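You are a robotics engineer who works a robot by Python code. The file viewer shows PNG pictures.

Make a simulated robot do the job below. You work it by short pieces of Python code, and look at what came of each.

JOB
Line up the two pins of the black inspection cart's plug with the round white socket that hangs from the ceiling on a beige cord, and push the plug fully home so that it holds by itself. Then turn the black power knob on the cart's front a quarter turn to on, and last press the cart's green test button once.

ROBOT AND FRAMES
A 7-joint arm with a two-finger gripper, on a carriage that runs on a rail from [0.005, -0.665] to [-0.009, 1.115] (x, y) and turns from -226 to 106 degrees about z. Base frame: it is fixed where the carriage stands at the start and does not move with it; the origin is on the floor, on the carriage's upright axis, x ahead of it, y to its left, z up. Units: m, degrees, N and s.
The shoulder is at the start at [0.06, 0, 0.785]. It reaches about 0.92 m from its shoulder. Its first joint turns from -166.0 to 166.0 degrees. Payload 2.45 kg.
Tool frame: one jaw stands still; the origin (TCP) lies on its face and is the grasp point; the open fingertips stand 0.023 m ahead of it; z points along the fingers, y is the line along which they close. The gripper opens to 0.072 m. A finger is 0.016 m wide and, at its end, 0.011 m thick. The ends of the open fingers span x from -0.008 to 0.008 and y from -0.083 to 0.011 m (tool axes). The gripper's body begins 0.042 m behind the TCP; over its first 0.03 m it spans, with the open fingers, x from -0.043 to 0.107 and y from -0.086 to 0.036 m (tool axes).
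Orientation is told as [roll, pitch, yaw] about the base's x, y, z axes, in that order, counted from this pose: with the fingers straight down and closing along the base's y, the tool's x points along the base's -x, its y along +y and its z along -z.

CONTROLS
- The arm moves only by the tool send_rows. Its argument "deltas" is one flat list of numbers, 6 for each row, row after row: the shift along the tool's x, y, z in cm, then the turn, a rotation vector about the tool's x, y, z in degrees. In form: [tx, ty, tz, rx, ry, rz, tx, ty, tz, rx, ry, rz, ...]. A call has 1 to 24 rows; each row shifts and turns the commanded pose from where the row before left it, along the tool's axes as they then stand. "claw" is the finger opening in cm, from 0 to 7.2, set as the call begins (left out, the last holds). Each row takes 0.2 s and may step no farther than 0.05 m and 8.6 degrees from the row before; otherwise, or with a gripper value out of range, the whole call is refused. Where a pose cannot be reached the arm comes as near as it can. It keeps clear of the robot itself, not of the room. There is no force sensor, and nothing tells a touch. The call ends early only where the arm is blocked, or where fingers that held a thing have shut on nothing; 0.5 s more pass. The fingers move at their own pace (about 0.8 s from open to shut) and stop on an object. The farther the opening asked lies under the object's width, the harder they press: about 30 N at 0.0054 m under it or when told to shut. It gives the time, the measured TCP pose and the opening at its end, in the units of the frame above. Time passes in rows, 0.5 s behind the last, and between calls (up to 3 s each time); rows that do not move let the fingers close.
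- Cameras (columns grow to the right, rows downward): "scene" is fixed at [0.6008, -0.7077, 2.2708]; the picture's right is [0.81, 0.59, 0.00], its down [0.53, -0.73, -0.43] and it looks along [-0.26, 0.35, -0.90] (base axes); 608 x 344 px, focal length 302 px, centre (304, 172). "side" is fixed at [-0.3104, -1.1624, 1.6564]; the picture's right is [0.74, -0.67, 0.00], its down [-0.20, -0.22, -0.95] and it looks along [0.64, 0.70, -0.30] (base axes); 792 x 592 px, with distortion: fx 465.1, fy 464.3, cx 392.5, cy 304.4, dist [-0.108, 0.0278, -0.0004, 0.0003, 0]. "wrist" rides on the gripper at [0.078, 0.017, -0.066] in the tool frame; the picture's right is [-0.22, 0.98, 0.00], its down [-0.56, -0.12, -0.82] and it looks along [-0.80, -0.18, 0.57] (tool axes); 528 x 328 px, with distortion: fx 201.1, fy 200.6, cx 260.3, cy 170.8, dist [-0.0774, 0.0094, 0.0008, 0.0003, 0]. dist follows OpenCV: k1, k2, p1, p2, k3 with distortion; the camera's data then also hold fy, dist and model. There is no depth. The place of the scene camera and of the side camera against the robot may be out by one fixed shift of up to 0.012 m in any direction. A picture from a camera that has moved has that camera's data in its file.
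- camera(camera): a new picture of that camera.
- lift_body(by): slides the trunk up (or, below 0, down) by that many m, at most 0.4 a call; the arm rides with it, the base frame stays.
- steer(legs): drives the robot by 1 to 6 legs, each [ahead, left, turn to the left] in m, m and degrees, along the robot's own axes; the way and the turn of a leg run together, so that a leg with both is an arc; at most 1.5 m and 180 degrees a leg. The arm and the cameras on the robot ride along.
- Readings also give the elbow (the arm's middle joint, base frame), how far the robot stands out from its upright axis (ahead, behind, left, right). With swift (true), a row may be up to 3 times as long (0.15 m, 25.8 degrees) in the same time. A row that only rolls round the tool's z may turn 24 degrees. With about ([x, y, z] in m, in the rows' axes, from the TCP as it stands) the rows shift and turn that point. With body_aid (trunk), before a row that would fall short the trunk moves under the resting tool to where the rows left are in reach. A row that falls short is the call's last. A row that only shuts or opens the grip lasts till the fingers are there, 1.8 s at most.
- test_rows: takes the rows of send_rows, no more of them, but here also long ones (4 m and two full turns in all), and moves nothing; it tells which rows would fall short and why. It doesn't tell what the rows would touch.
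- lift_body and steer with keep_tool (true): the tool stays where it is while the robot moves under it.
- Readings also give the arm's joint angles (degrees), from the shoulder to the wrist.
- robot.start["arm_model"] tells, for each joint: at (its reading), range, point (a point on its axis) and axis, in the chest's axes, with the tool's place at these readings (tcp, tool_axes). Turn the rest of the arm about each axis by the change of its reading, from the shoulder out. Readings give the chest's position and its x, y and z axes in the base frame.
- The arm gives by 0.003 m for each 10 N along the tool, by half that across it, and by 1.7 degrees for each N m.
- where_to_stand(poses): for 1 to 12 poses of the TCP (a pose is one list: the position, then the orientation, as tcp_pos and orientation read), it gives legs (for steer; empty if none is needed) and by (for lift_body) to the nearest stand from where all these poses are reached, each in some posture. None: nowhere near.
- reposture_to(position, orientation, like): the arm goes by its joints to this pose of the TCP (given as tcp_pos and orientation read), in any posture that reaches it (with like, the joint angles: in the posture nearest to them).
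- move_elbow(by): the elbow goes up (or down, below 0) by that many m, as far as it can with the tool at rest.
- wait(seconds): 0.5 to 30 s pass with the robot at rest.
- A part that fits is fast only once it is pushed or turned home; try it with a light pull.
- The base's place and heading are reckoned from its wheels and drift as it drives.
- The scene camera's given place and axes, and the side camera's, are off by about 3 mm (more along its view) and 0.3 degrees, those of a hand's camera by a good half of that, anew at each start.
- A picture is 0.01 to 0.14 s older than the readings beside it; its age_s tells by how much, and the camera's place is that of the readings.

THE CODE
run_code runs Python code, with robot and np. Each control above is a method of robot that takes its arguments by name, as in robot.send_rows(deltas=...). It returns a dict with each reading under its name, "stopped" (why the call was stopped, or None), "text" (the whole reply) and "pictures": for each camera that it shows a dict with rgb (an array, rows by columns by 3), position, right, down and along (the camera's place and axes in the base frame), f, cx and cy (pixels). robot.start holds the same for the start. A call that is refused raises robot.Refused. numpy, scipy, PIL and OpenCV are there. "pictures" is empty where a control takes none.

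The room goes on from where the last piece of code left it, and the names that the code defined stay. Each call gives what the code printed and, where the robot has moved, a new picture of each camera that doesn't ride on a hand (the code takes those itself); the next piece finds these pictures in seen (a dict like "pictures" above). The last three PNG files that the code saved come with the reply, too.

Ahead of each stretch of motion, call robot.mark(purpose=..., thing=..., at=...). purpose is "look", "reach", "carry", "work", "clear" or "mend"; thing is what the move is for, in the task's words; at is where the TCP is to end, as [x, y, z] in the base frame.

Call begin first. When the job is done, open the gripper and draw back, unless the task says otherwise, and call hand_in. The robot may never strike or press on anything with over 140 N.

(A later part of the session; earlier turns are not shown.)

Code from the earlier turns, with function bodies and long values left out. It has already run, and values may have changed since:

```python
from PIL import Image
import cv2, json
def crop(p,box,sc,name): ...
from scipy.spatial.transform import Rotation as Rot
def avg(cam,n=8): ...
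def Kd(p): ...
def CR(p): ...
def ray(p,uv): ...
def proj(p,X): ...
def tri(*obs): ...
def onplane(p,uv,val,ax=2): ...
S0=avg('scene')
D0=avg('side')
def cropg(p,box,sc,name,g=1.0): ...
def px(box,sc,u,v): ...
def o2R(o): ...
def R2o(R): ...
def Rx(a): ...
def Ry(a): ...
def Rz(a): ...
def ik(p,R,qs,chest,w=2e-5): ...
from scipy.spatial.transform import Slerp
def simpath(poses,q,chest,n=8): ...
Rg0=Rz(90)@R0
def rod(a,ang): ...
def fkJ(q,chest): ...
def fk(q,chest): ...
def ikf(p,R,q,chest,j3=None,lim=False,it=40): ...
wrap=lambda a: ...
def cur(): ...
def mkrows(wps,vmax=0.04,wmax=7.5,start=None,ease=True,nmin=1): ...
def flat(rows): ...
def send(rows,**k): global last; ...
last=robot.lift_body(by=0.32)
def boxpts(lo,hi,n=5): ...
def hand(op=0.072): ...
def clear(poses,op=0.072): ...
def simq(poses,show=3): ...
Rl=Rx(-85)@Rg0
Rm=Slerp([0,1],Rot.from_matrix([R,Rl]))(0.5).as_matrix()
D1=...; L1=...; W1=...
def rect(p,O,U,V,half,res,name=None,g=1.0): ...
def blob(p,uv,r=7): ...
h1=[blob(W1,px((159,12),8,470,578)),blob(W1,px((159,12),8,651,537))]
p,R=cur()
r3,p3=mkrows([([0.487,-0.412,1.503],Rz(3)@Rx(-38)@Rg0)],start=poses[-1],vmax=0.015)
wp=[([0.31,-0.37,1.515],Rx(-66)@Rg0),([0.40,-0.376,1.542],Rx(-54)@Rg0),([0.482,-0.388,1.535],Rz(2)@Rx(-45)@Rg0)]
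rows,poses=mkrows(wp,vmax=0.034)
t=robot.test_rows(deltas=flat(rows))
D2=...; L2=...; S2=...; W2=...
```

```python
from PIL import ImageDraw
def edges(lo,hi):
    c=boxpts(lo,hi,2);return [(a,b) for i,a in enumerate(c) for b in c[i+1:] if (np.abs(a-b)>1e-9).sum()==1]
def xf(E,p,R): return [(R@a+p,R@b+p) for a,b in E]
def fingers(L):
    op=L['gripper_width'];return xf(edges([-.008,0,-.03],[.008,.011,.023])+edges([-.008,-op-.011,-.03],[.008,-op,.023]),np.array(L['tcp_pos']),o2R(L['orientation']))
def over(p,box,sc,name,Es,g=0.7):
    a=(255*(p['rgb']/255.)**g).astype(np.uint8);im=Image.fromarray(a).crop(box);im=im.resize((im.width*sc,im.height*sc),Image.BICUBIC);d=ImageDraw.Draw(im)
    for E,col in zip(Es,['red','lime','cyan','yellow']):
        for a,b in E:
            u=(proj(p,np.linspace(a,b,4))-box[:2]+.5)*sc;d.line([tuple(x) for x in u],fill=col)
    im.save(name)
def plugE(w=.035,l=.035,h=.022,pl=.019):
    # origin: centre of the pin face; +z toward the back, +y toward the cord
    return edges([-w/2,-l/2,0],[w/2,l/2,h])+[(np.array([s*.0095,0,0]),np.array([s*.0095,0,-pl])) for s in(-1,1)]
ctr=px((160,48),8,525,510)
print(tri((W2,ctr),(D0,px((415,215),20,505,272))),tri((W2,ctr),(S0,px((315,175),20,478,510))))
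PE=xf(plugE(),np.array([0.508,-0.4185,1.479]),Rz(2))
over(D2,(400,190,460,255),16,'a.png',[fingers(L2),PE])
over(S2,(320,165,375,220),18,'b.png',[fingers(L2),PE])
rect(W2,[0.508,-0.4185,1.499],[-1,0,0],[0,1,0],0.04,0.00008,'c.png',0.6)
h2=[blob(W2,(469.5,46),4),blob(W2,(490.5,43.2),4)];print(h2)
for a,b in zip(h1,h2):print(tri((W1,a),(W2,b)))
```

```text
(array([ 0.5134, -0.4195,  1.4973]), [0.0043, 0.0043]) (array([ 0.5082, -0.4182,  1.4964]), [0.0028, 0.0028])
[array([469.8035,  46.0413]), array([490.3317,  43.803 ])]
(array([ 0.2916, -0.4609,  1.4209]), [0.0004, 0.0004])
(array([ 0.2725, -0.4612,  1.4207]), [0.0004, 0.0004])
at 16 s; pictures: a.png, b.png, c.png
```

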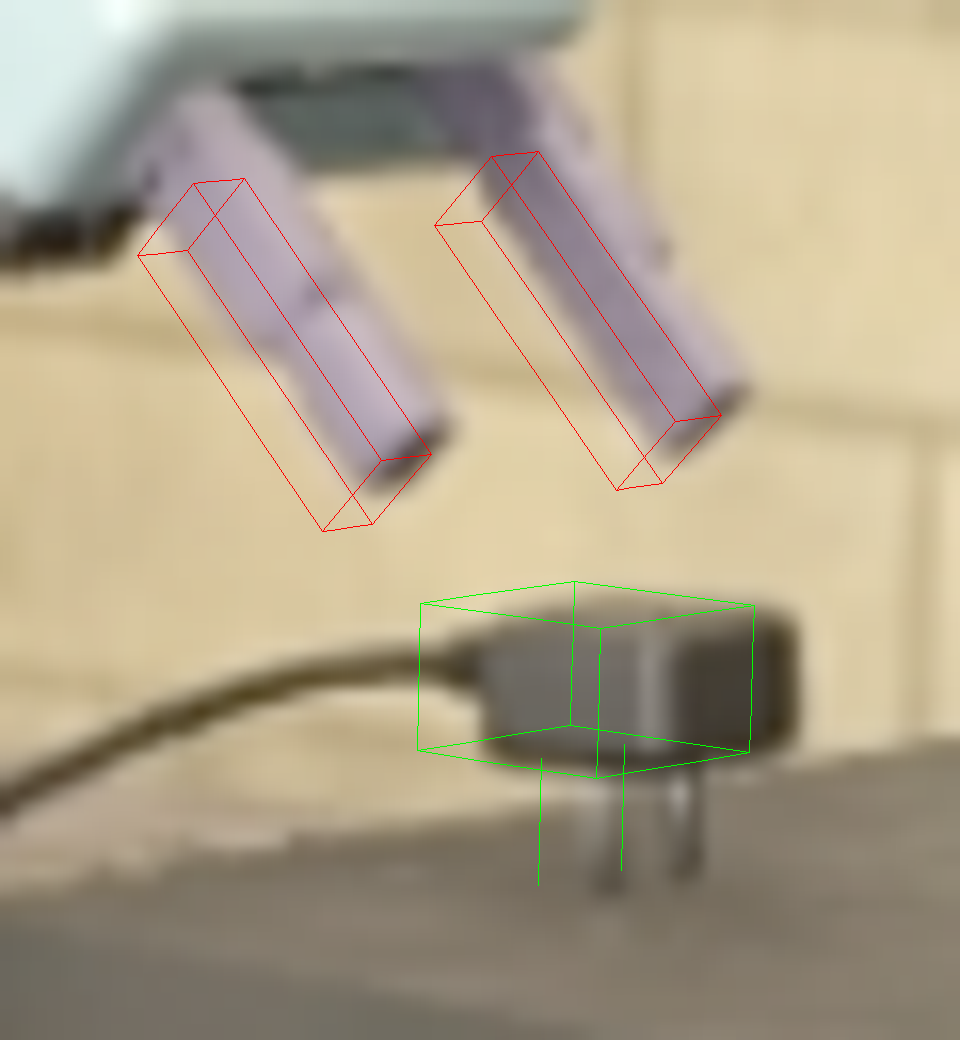

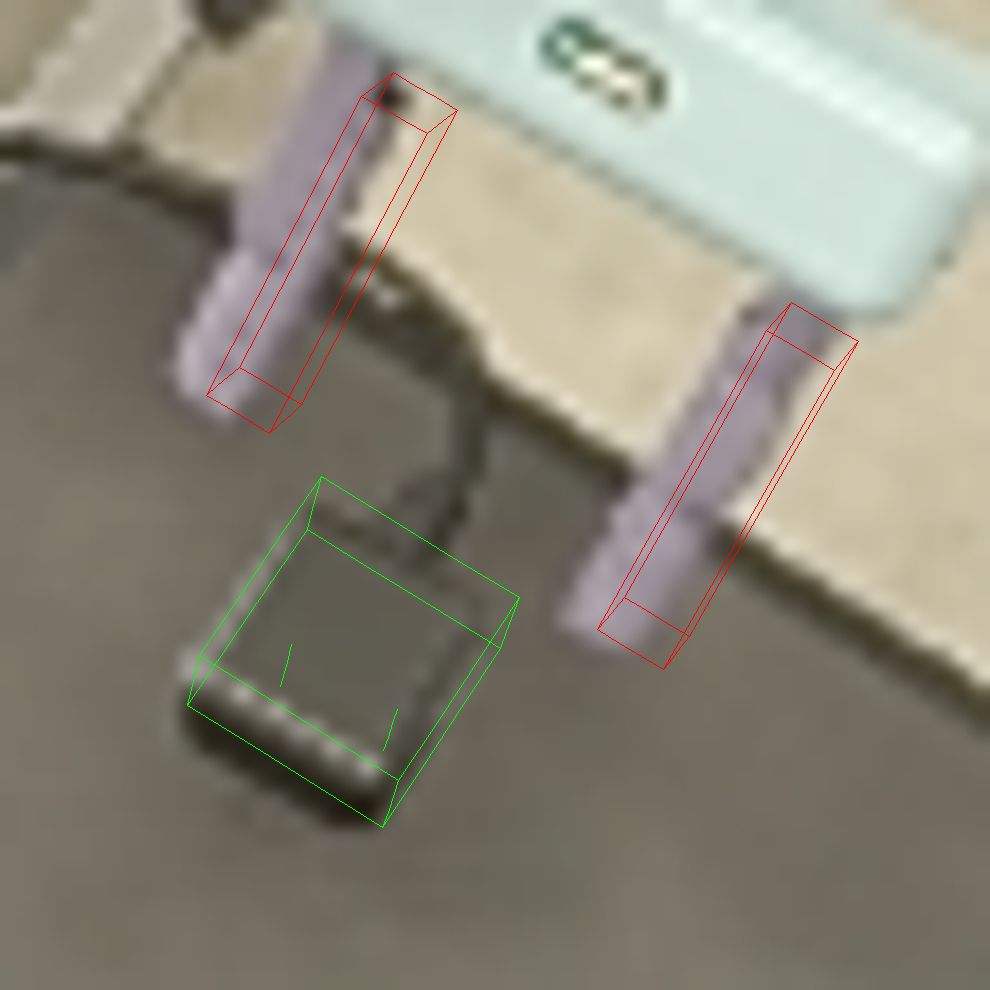

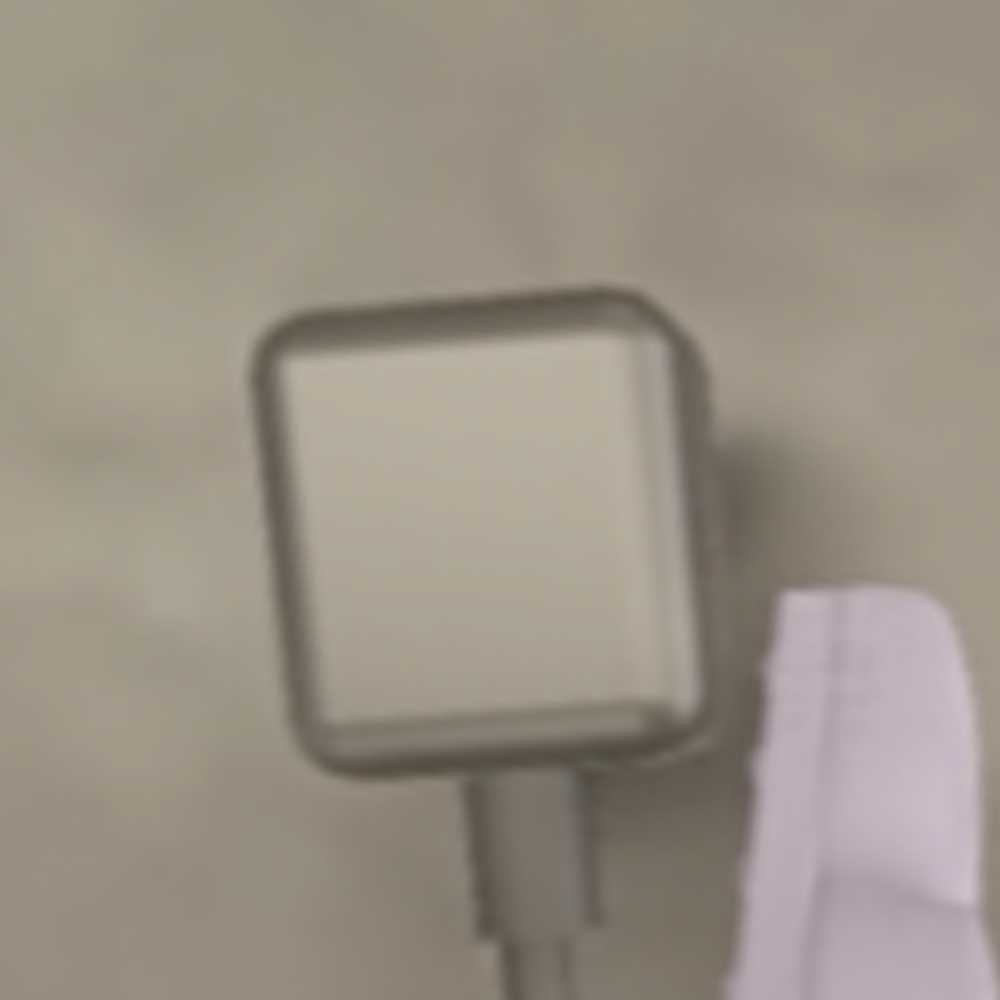

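```python
over(W2,(90,70,320,250),5,'a.png',[fingers(L2),xf(plugE(),np.array([0.5102,-0.4163,1.473]),Rz(4.5))],g=0.9)
W0=robot.start['pictures']['wrist']
over(W0,(70,70,320,250),5,'b.png',[fingers(robot.start)],g=0.9)
over(D1,(305,235,385,300),13,'c.png',[fingers(L1)])
```

```text
at 16 s; pictures: a.png, b.png, c.png
```

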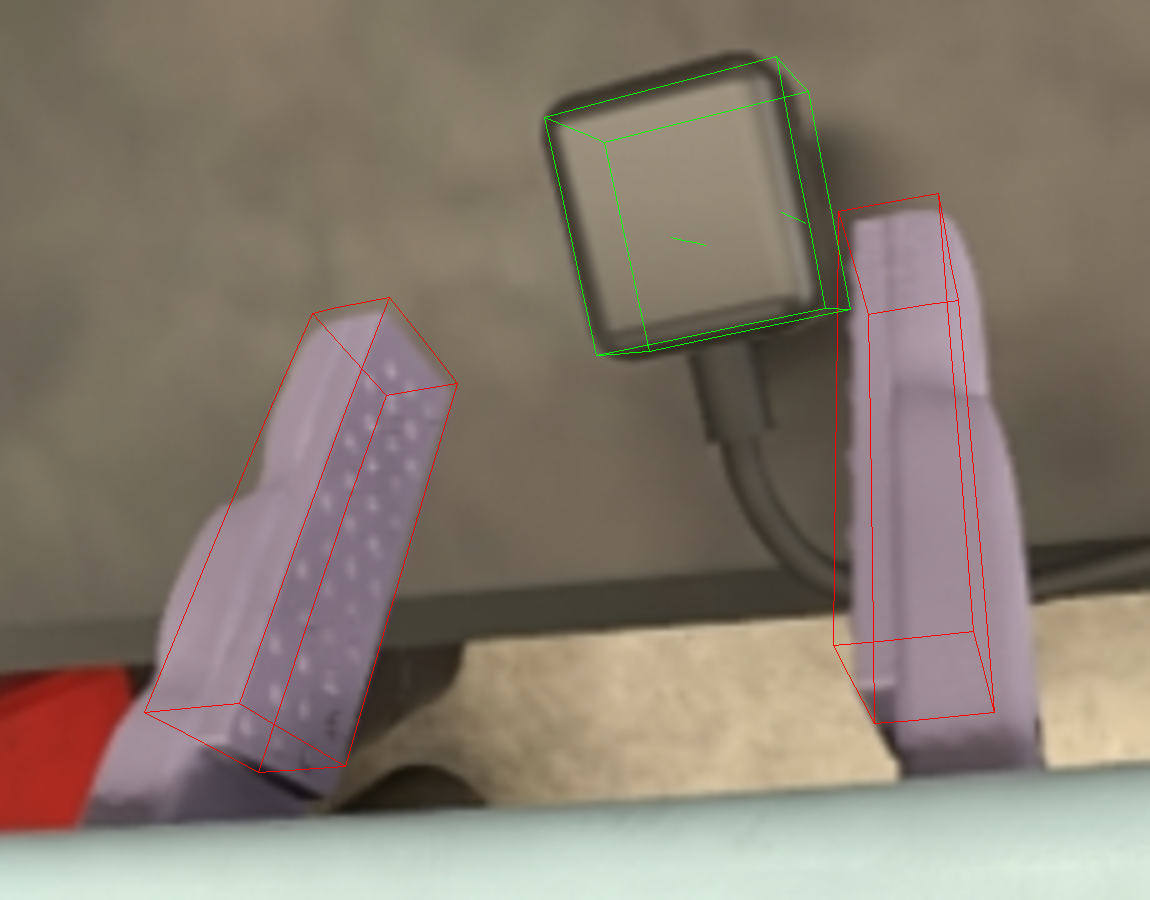

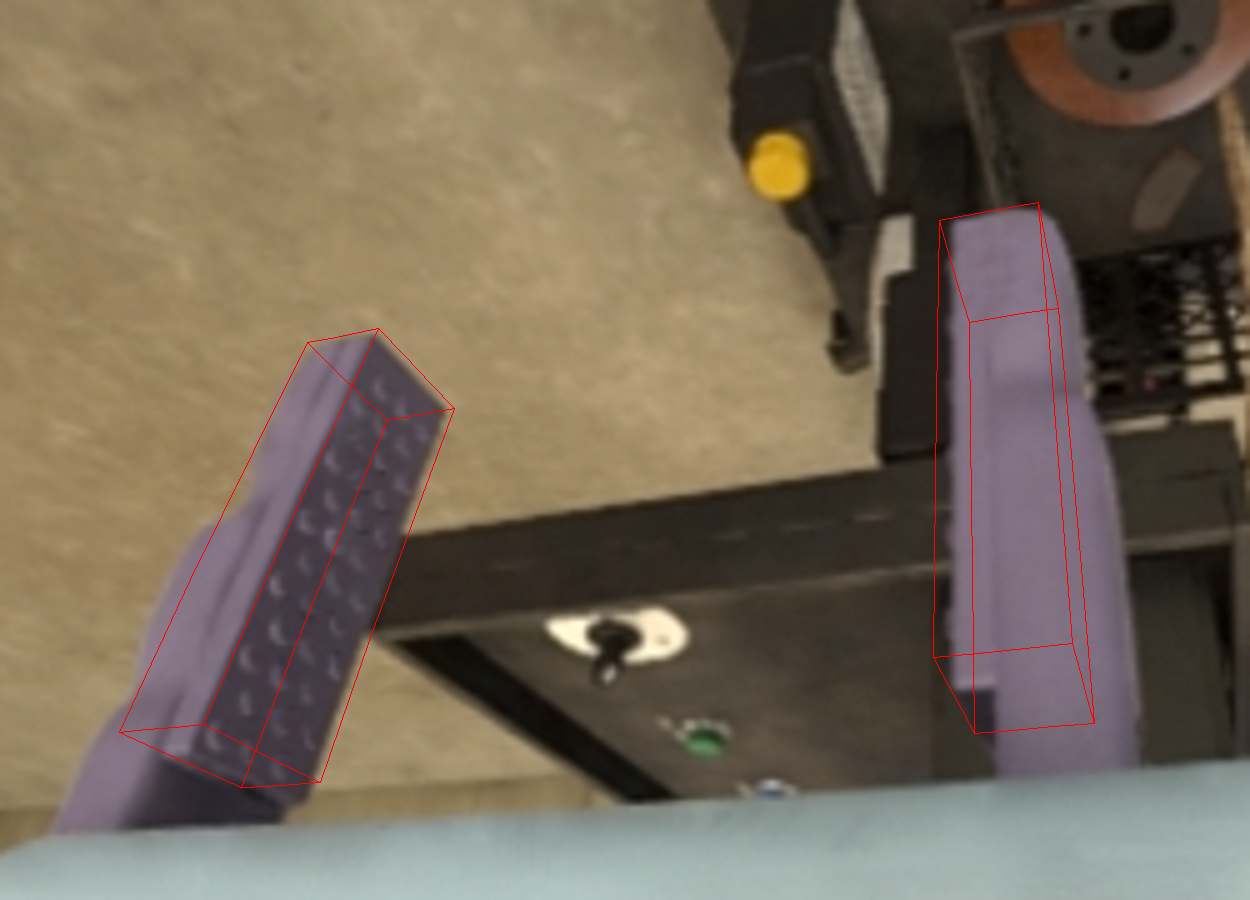

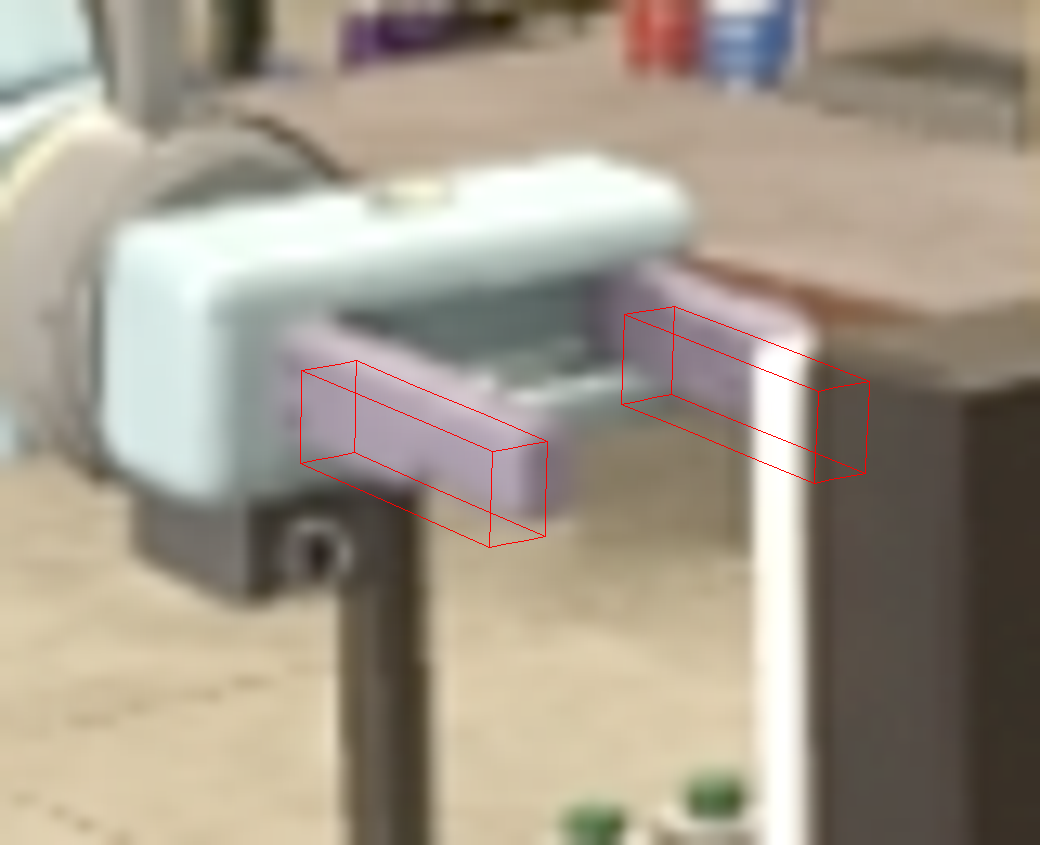

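```python
PC=np.array([0.511,-0.4163,1.473]);yaw=4.5
def grasp(th,gap):
    R=Rz(yaw)@Rx(-th)@Rg0;s_,c_=np.sin(np.radians(th)),np.cos(np.radians(th))
    tip=np.array([-0.018-gap,-0.0077*s_,0.0037+0.008*s_])
    return PC+Rz(yaw)@tip-0.023*R[:,2],R
for th in [36,38,40,42,45]:
    g=grasp(th,0.0025)
    rows,poses=mkrows([g],vmax=0.012)
    print(th,g[0],len(rows),robot.test_rows(deltas=flat(rows))['text']);simq(poses,10)
```

```text
36 [ 0.4899 -0.4089  1.5   ] 5 every row is in reach
0 [ 0.483 -0.39   1.531] [ 156.  -25.  109.   48.  -45.  112. -171.] 0.0 [ 0.24 -0.15  1.47]
4 [ 0.49  -0.409  1.5  ] [ 162.  -25.  113.   50.  -39.  113. -174.] 0.0 [ 0.25 -0.16  1.47]
38 [ 0.4898 -0.4085  1.4997] 5 every row is in reach
0 [ 0.483 -0.39   1.531] [ 156.  -25.  109.   48.  -45.  112. -170.] 0.0 [ 0.24 -0.15  1.47]
4 [ 0.49  -0.409  1.5  ] [ 159.  -24.  112.   52.  -39.  110. -171.] 0.0 [ 0.24 -0.16  1.47]
40 [ 0.4898 -0.4081  1.4995] 5 every row is in reach
0 [ 0.483 -0.39   1.53 ] [ 155.  -25.  108.   49.  -45.  112. -170.] 0.0 [ 0.24 -0.14  1.47]
4 [ 0.49  -0.408  1.499] [ 157.  -24.  111.   54.  -40.  107. -168.] 0.0 [ 0.24 -0.15  1.47]
42 [ 0.4898 -0.4077  1.4991] 5 every row is in reach
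0 [ 0.483 -0.39   1.53 ] [ 155.  -25.  108.   49.  -45.  111. -169.] 0.0 [ 0.24 -0.14  1.47]
4 [ 0.49  -0.408  1.499] [ 155.  -23.  110.   56.  -41.  104. -166.] 0.0 [ 0.23 -0.15  1.47]
45 [ 0.4897 -0.4071  1.4986] 5 every row is in reach
0 [ 0.483 -0.39   1.53 ] [ 154.  -24.  108.   49.  -45.  111. -169.] 0.0 [ 0.24 -0.14  1.47]
4 [ 0.49  -0.407  1.499] [ 152.  -23.  109.   59.  -42.   99. -162.] 0.0 [ 0.23 -0.14  1.47]
at 16 s; pictures: scene, side
```

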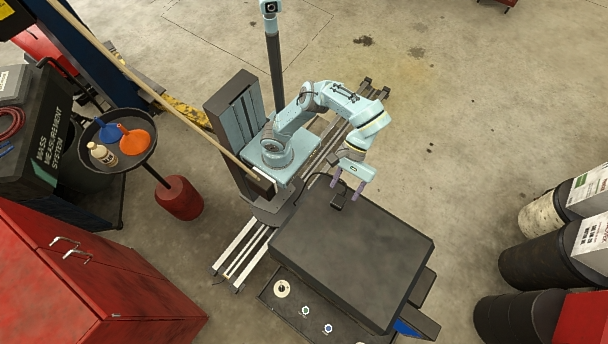

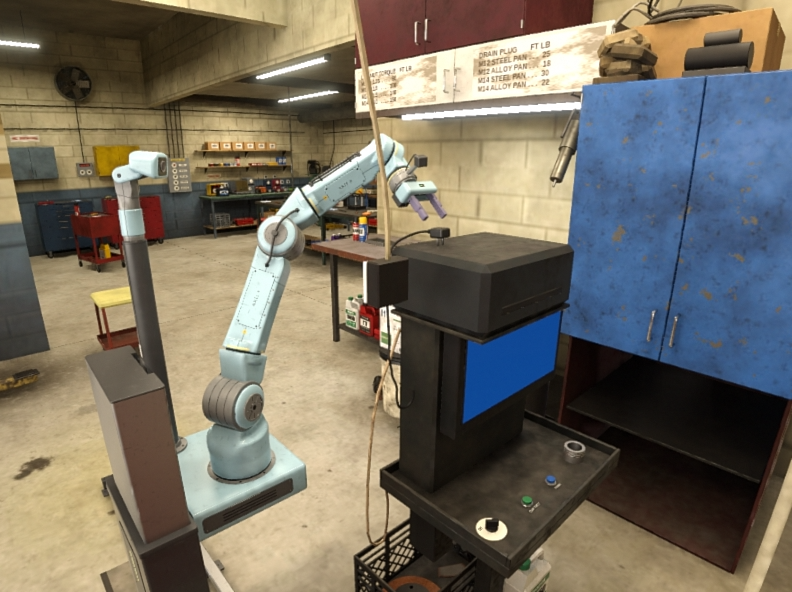

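```python
g=grasp(40,0.0025);rows,poses=mkrows([g],vmax=0.012)
robot.mark(purpose='reach',thing="cart's plug",at=flat(g[0]))
send(rows)
def snap():return avg('wrist'),last,avg('scene'),avg('side')
W3,L3,S3,D3=snap()
PE=xf(plugE(.036,.038),PC,Rz(4.5))
over(W3,(130,70,320,220),6,'a.png',[[],PE],g=0.7)
cropg(D3,(410,200,460,255),18,'b.png',0.7)
cropg(S3,(320,175,370,220),18,'c.png',0.7)
```

```text
t: 17.4
tcp_pos: [0.4905, -0.4076, 1.5004]
orientation: [0.2, 40.2, 94.4]
gripper_width: 0.0559
joint angles: [156.9, -24.2, 110.5, 53.7, -39.8, 106.9, -168.3]
elbow: [0.2416, -0.1493, 1.4688]
joints allow a turn about the tool's z of: [360.0, -10.0]
trunk travel left (down, up): [-0.588, 0.002]
robot x, y, heading: [0.0046, -0.1927, -0.1]
stands out: [0.566, 0.228, 1.514, 0.687]
chest position: [0.0028, -0.187, 1.1039]
chest axes: [[1.0, 0.0, 0.0], [0.0, 1.0, -0.0001], [0.0, 0.0001, 1.0]] 
STOPPED: None
at 17 s; pictures: scene, side, a.png, b.png, c.png
```

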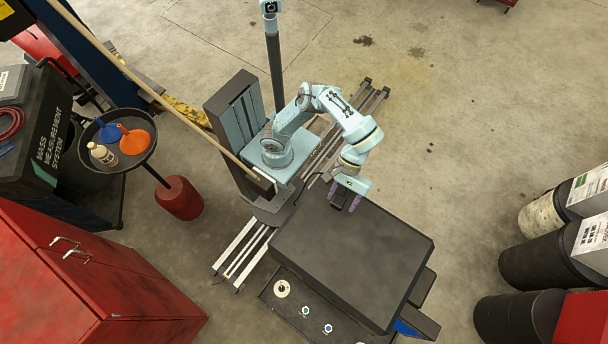

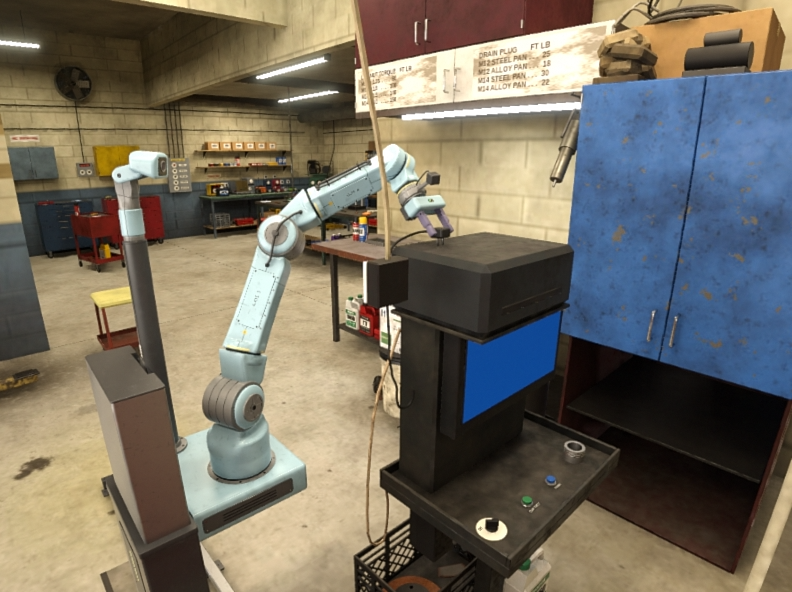

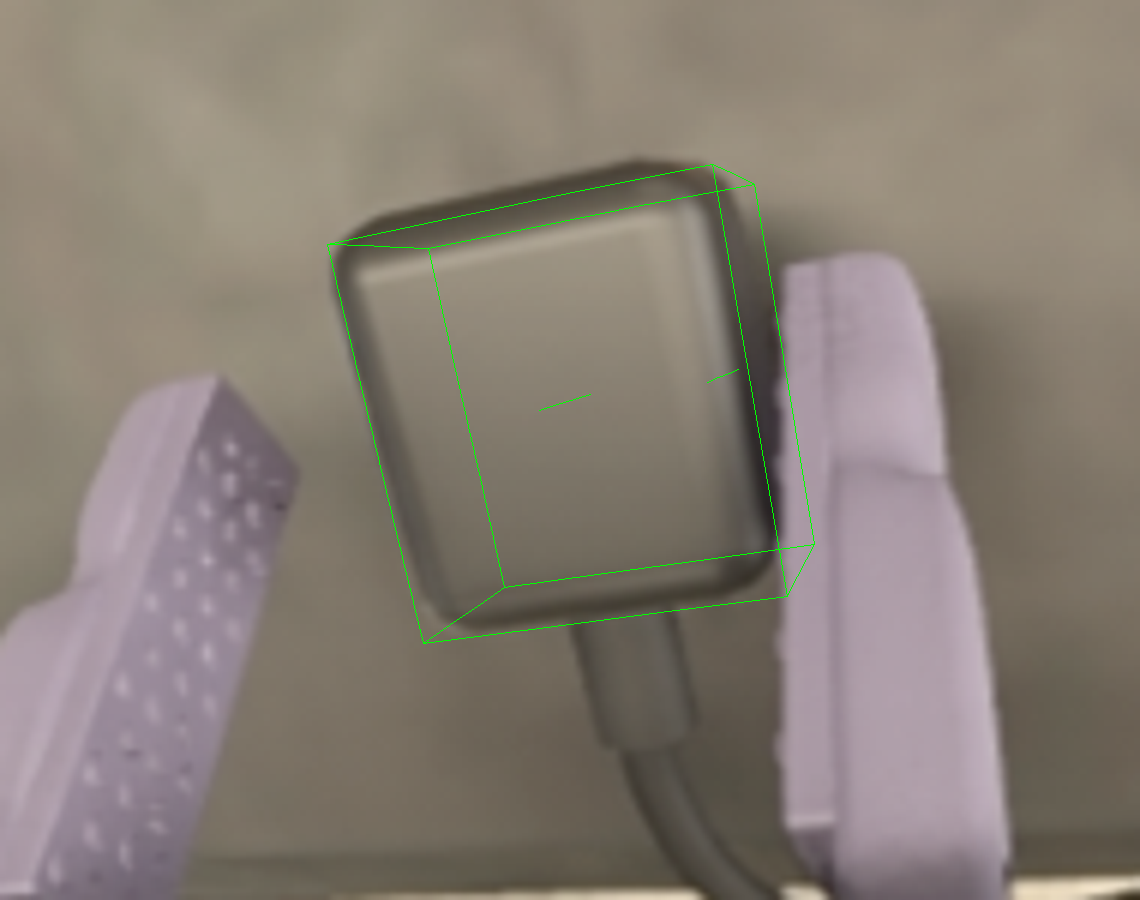

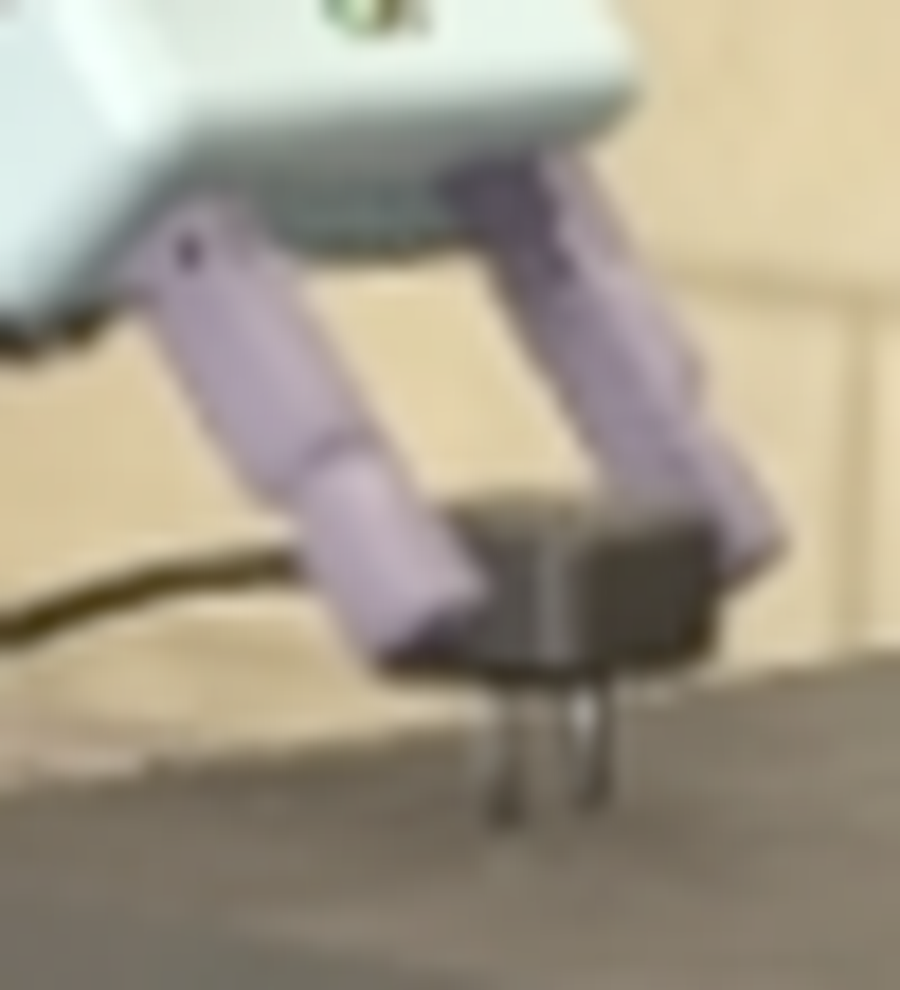

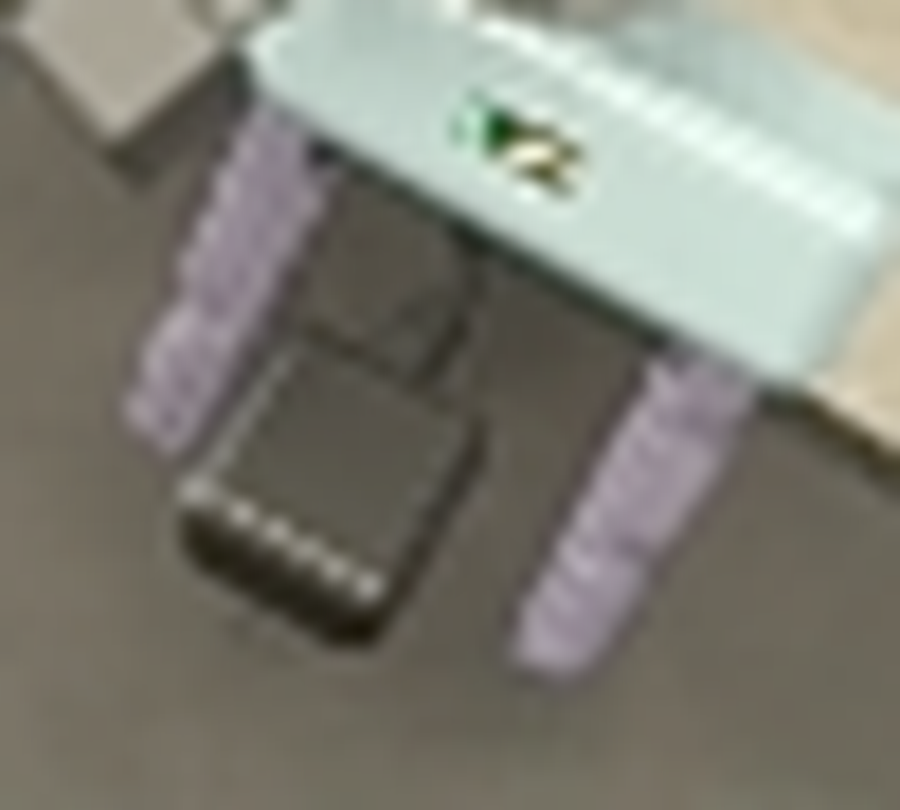

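```python
p,R=cur();d=np.array([0.0020,-0.0013,-0.0004])
robot.mark(purpose='reach',thing="cart's plug",at=flat(p+d))
send([np.r_[R.T@d*100,0,0,0]],claw=4.1)
send([np.zeros(6)],claw=0)
W4,L4,S4,D4=snap()
over(W4,(130,70,320,220),6,'a.png',[[],PE],g=0.7)
cropg(D4,(410,200,460,255),18,'b.png',0.7)
cropg(S4,(320,175,370,220),18,'c.png',0.7)
```

```text
t: 18.1
tcp_pos: [0.4917, -0.4084, 1.5]
orientation: [0.2, 40.2, 94.4]
gripper_width: 0.0406
joint angles: [157.5, -24.6, 110.6, 53.1, -39.5, 107.1, -168.6]
elbow: [0.2433, -0.1517, 1.4691]
joints allow a turn about the tool's z of: [360.0, -10.0]
trunk travel left (down, up): [-0.588, 0.002]
robot x, y, heading: [0.0046, -0.1927, -0.1]
stands out: [0.568, 0.228, 1.514, 0.687]
chest position: [0.0028, -0.1872, 1.1039]
chest axes: [[1.0, 0.0, 0.0], [0.0, 1.0, 0.0], [0.0, 0.0, 1.0]] 
STOPPED: None
t: 18.9
tcp_pos: [0.4917, -0.4085, 1.5001]
orientation: [0.1, 40.2, 94.4]
gripper_width: 0.0352
joint angles: [157.5, -24.6, 110.6, 53.1, -39.5, 107.1, -168.6]
elbow: [0.2433, -0.1517, 1.4691]
joints allow a turn about the tool's z of: [360.0, -10.0]
trunk travel left (down, up): [-0.588, 0.002]
robot x, y, heading: [0.0046, -0.1928, -0.1]
stands out: [0.568, 0.228, 1.514, 0.687]
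chest position: [0.0028, -0.1872, 1.1039]
chest axes: [[1.0, 0.0, 0.0], [0.0, 1.0, 0.0], [0.0, 0.0, 1.0]] 
STOPPED: None
at 19 s; pictures: scene, side, a.png, b.png, c.png
```

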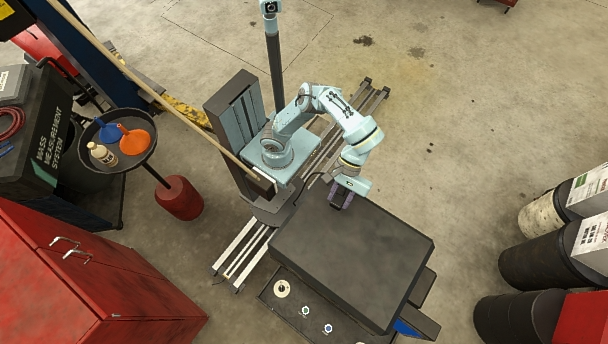

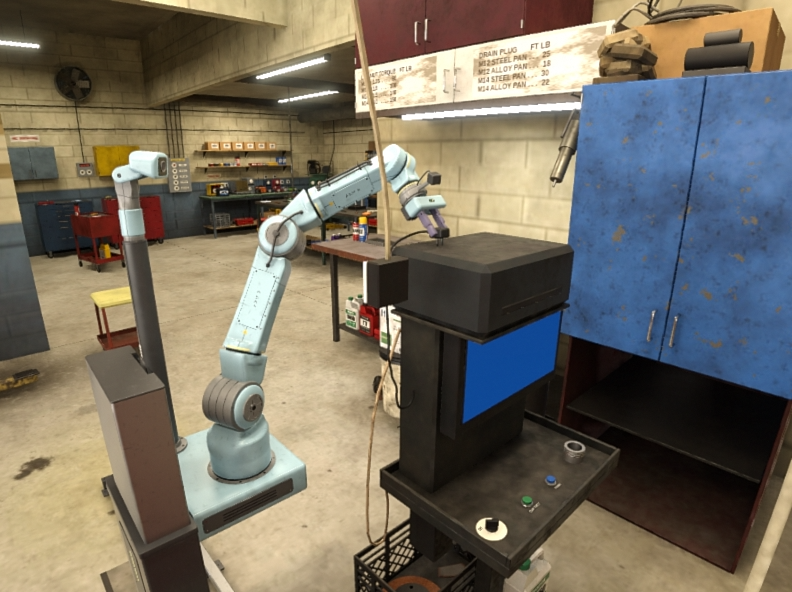

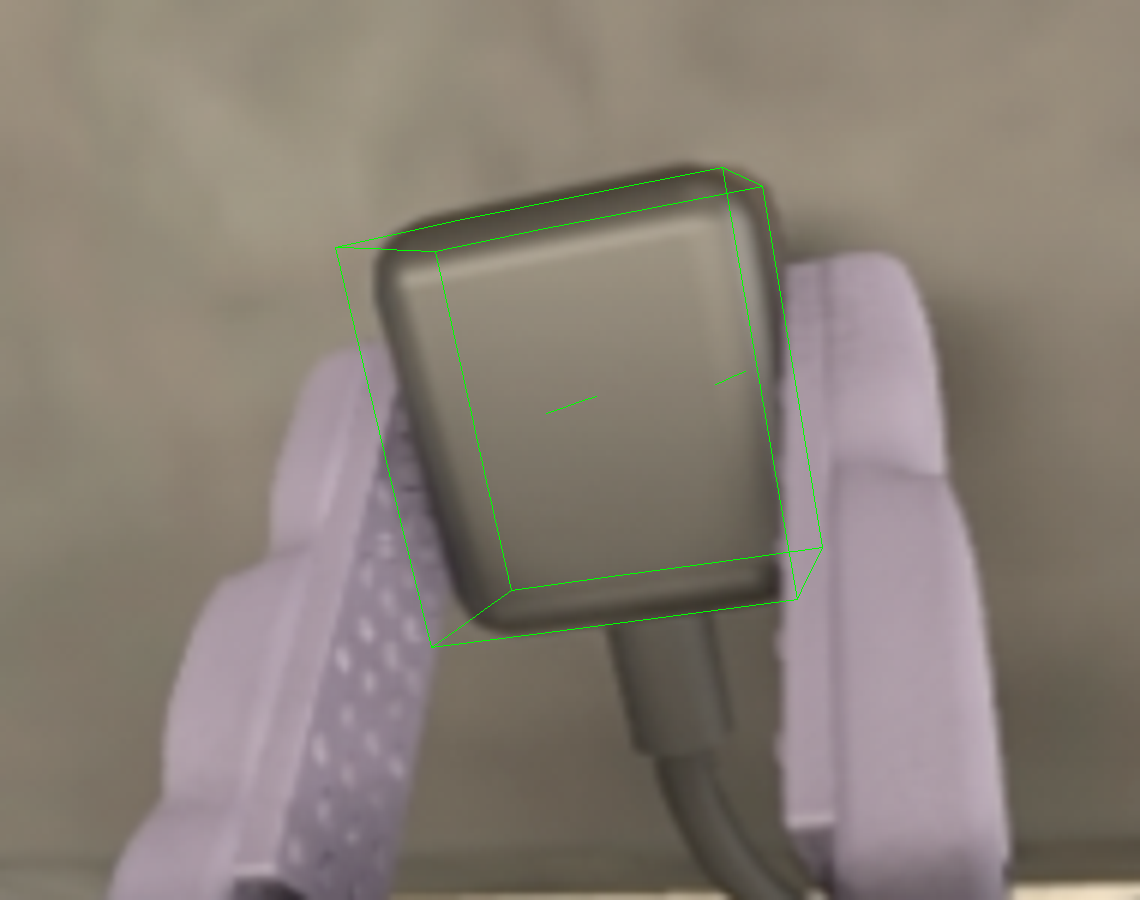

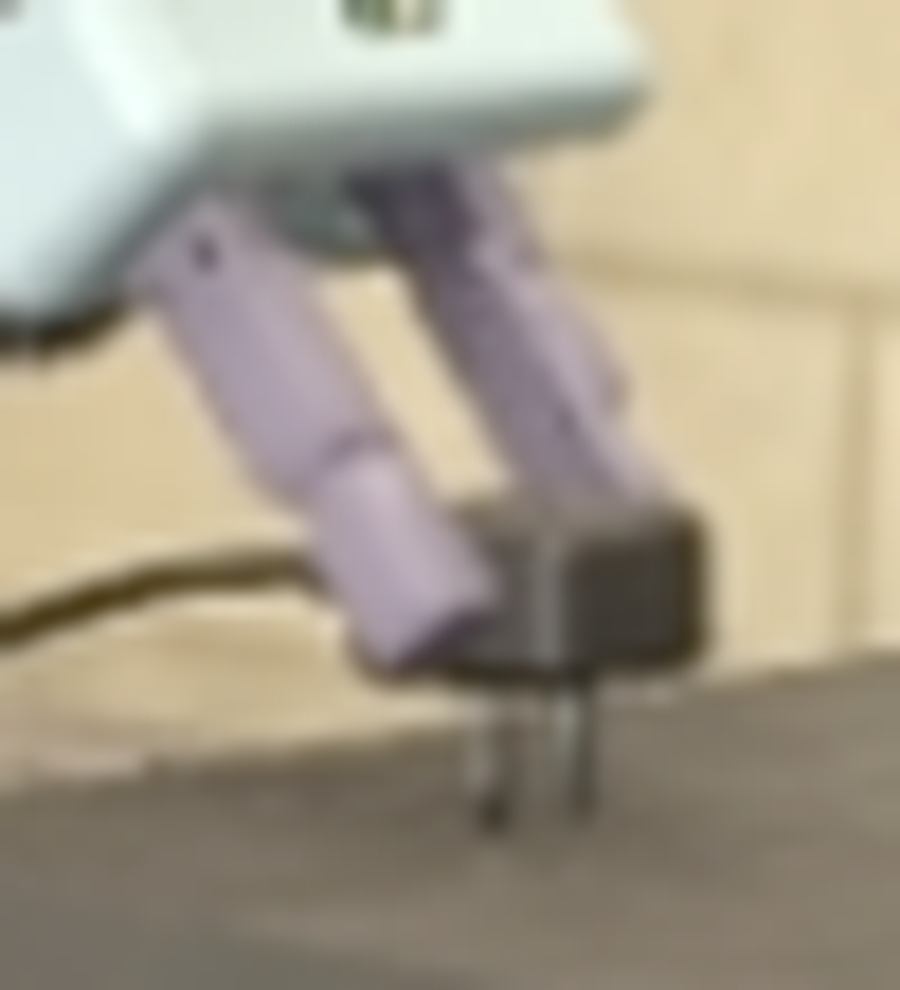

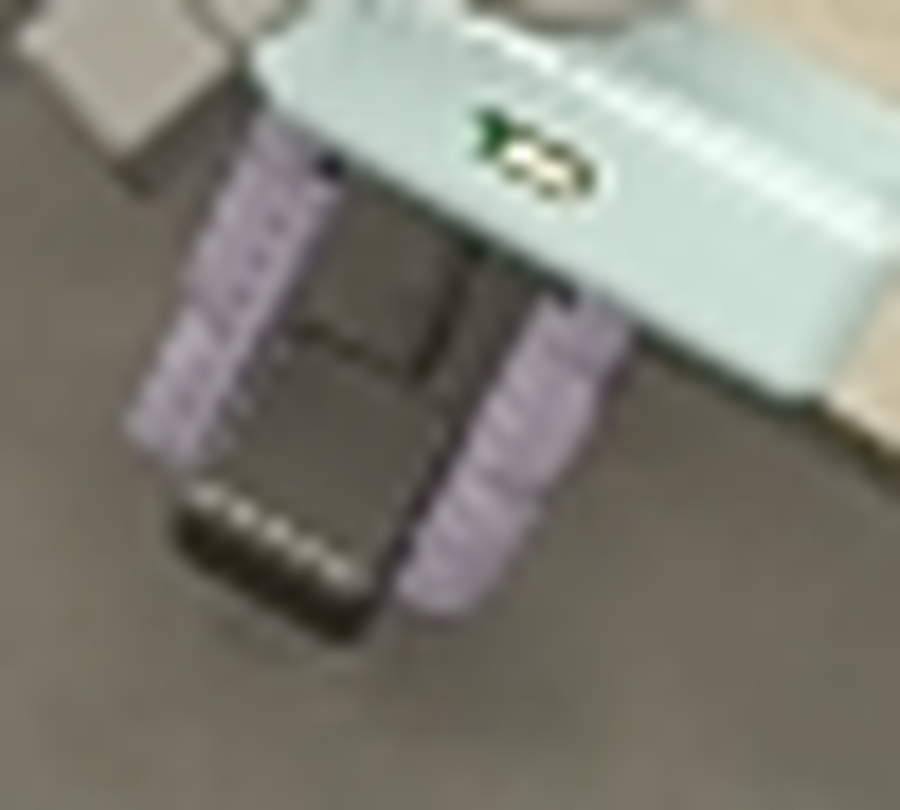

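```python
p,R=cur()
PCg=np.array([0.5087,-0.4172,1.473]);RPg=Rz(4.4)
tP=R.T@(PCg-p);rP=R.T@RPg;print(tP,rP)
def tool_for(pc,Rp): Rt=Rp@rP.T;return np.array(pc)-Rt@tP,Rt
SOC=np.array([0.282,-0.461,1.4208])
gi=tool_for(SOC,Rx(-90));gp=tool_for(SOC+[0,.05,0],Rx(-90));print(gi[0],gp[0])
def sim(poses,q,ch,show=3):
    q=np.array(q,float)
    for i,(p,R) in enumerate(poses):
        q,e=ikf(p,R,q,ch)
        if i%show==0 or i==len(poses)-1:print(i,p.round(3),q.round(0),round(e,4),fk(q,ch)[2][3].round(2))
    return q
ch=np.array(last['chest position'])
for dz,pit in [(0.15,-130),(0.2,-130)]:
    wp=[([0.475,-0.395,1.53],Rz(3)@Rx(-50)@Rg0),([0.38,-0.38,1.555],Rx(-80)@Rg0),([gp[0][0],-0.37,gp[0][2]+dz],Rx(pit)@Rg0)]
    rows,poses=mkrows(wp);print(len(rows),robot.test_rows(deltas=flat(rows))['text'],clear(poses,.036))
    q=sim(poses,last['joint angles'],ch)
    r2,p2=mkrows([gp,gi],start=(poses[-1][0]-[0,0,dz],poses[-1][1]),vmax=.02)
    sim(p2,q,ch-[0,0,dz],2)
```

```text
[-0.0099 -0.0163  0.0271] [[ 0.     -0.7638  0.6455]
 [-1.      0.0011  0.0013]
 [-0.0017 -0.6455 -0.7638]]
[ 0.2657 -0.4339  1.4108] [ 0.2657 -0.3839  1.4108]
14 every row is in reach {'socket': (0.105, 13), 'cord': (0.083, 9), 'head': (0.031, 0), 'column': (0.161, 13)}
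0 [ 0.487 -0.403  1.513] [ 154.  -24.  109.   53.  -42.  106. -167.] 0.0 [ 0.24 -0.14  1.47]
3 [ 0.432 -0.386  1.546] [ 120.  -17.   88.   72.  -64.   89. -145.] 0.0 [ 0.16 -0.1   1.49]
6 [ 0.367 -0.379  1.556] [  89.  -24.   57.   94.  -78.   71. -123.] 0.0 [ 0.09 -0.04  1.48]
9 [ 0.315 -0.373  1.559] [ 89. -35.  46. 112. -97.  51. -93.] 0.0 [0.09 0.03 1.45]
12 [ 0.272 -0.37   1.561] [  94.  -41.   41.  126. -138.   54.  -55.] 0.0 [0.1  0.06 1.43]
13 [ 0.266 -0.37   1.561] [  95.  -41.   40.  127. -144.   58.  -51.] 0.0 [0.11 0.05 1.43]
0 [ 0.266 -0.378  1.411] [  95.  -40.   40.  127. -146.   59.  -50.] 0.0 [0.11 0.05 1.28]
2 [ 0.266 -0.41   1.411] [  98.  -35.   41.  126. -150.   62.  -48.] 0.0 [0.12 0.02 1.3 ]
4 [ 0.266 -0.434  1.411] [ 100.  -32.   42.  125. -154.   64.  -47.] 0.0 [ 0.12 -0.    1.31]
14 every row is in reach {'socket': (0.109, 6), 'cord': (0.083, 9), 'head': (0.031, 0), 'column': (0.17, 0)}
0 [ 0.487 -0.403  1.513] [ 154.  -24.  109.   53.  -42.  106. -167.] 0.0 [ 0.24 -0.14  1.47]
3 [ 0.432 -0.386  1.544] [ 120.  -17.   88.   72.  -64.   89. -144.] 0.0 [ 0.15 -0.1   1.49]
6 [ 0.367 -0.379  1.56 ] [  90.  -23.   57.   93.  -78.   71. -124.] 0.0 [ 0.09 -0.04  1.48]
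9 [ 0.315 -0.373  1.582] [ 88. -34.  45. 107. -95.  52. -98.] 0.0 [0.08 0.02 1.46]
12 [ 0.272 -0.37   1.606] [  93.  -39.   38.  118. -133.   49.  -61.] 0.0 [0.1  0.05 1.44]
13 [ 0.266 -0.37   1.611] [  93.  -39.   37.  119. -140.   52.  -57.] 0.0 [0.1  0.04 1.44]
0 [ 0.266 -0.378  1.411] [  93.  -38.   37.  119. -141.   53.  -56.] 0.0 [0.1  0.04 1.24]
2 [ 0.266 -0.41   1.411] [  95.  -34.   38.  118. -146.   56.  -54.] 0.0 [0.1  0.01 1.26]
4 [ 0.266 -0.434  1.411] [  97.  -30.   38.  117. -149.   57.  -52.] 0.0 [ 0.11 -0.01  1.27]
at 19 s; pictures: scene, side
```

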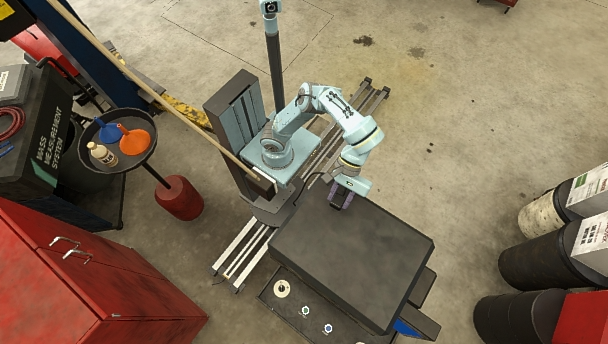

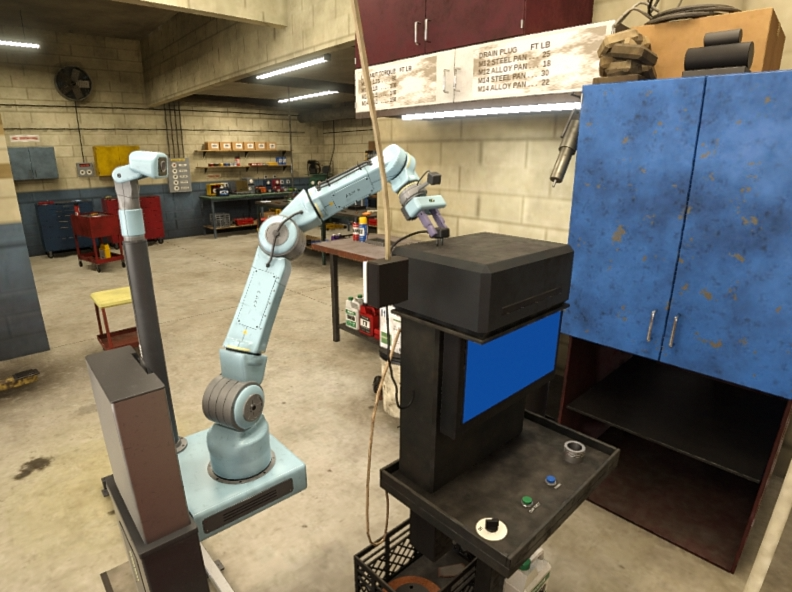

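```python
wp=[([0.478,-0.397,1.53],Rz(3)@Rx(-49)@Rg0),([0.38,-0.382,1.555],Rx(-80)@Rg0),([gp[0][0],-0.375,gp[0][2]+0.15],gp[1])]
rows,poses=mkrows(wp,vmax=0.03,wmax=7)
t=robot.test_rows(deltas=flat(rows));print(len(rows),t['text'])
if 'every row' in t['text']:
    robot.mark(purpose='carry',thing="cart's plug",at=[0.2657,-0.375,1.411])
    send(rows)
    W5,L5,S5,D5=snap()
    p,R=cur();pc=p+R@tP
    cropg(W5,(0,0,528,328),2,'a.png',0.7)
    c=proj(D5,pc)[0].astype(int);b5=(c[0]-35,c[1]-25,c[0]+25,c[1]+25);cropg(D5,b5,18,'b.png',0.7)
    c=proj(S5,pc)[0].astype(int);s5=(c[0]-25,c[1]-25,c[0]+25,c[1]+25);cropg(S5,s5,18,'c.png',0.7);print(b5,s5)
```

```text
14 every row is in reach
t: 22.4
tcp_pos: [0.2659, -0.3749, 1.5602]
orientation: [180.0, 50.0, -90.3]
gripper_width: 0.0346
joint angles: [94.5, -40.0, 40.6, 127.4, -144.6, 59.4, -51.4]
elbow: [0.1035, 0.0472, 1.432]
joints allow a turn about the tool's z of: [50.0, -170.0]
trunk travel left (down, up): [-0.588, 0.002]
robot x, y, heading: [0.0046, -0.1927, -0.1]
stands out: [0.343, 0.228, 1.514, 0.687]
chest position: [0.0022, -0.1871, 1.104]
chest axes: [[1.0, 0.0, -0.0001], [0.0, 1.0, -0.0001], [0.0001, 0.0001, 1.0]] 
STOPPED: None
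(np.int64(320), np.int64(178), np.int64(380), np.int64(228)) (np.int64(250), np.int64(114), np.int64(300), np.int64(164))
at 22 s; pictures: scene, side, a.png, b.png, c.png
```

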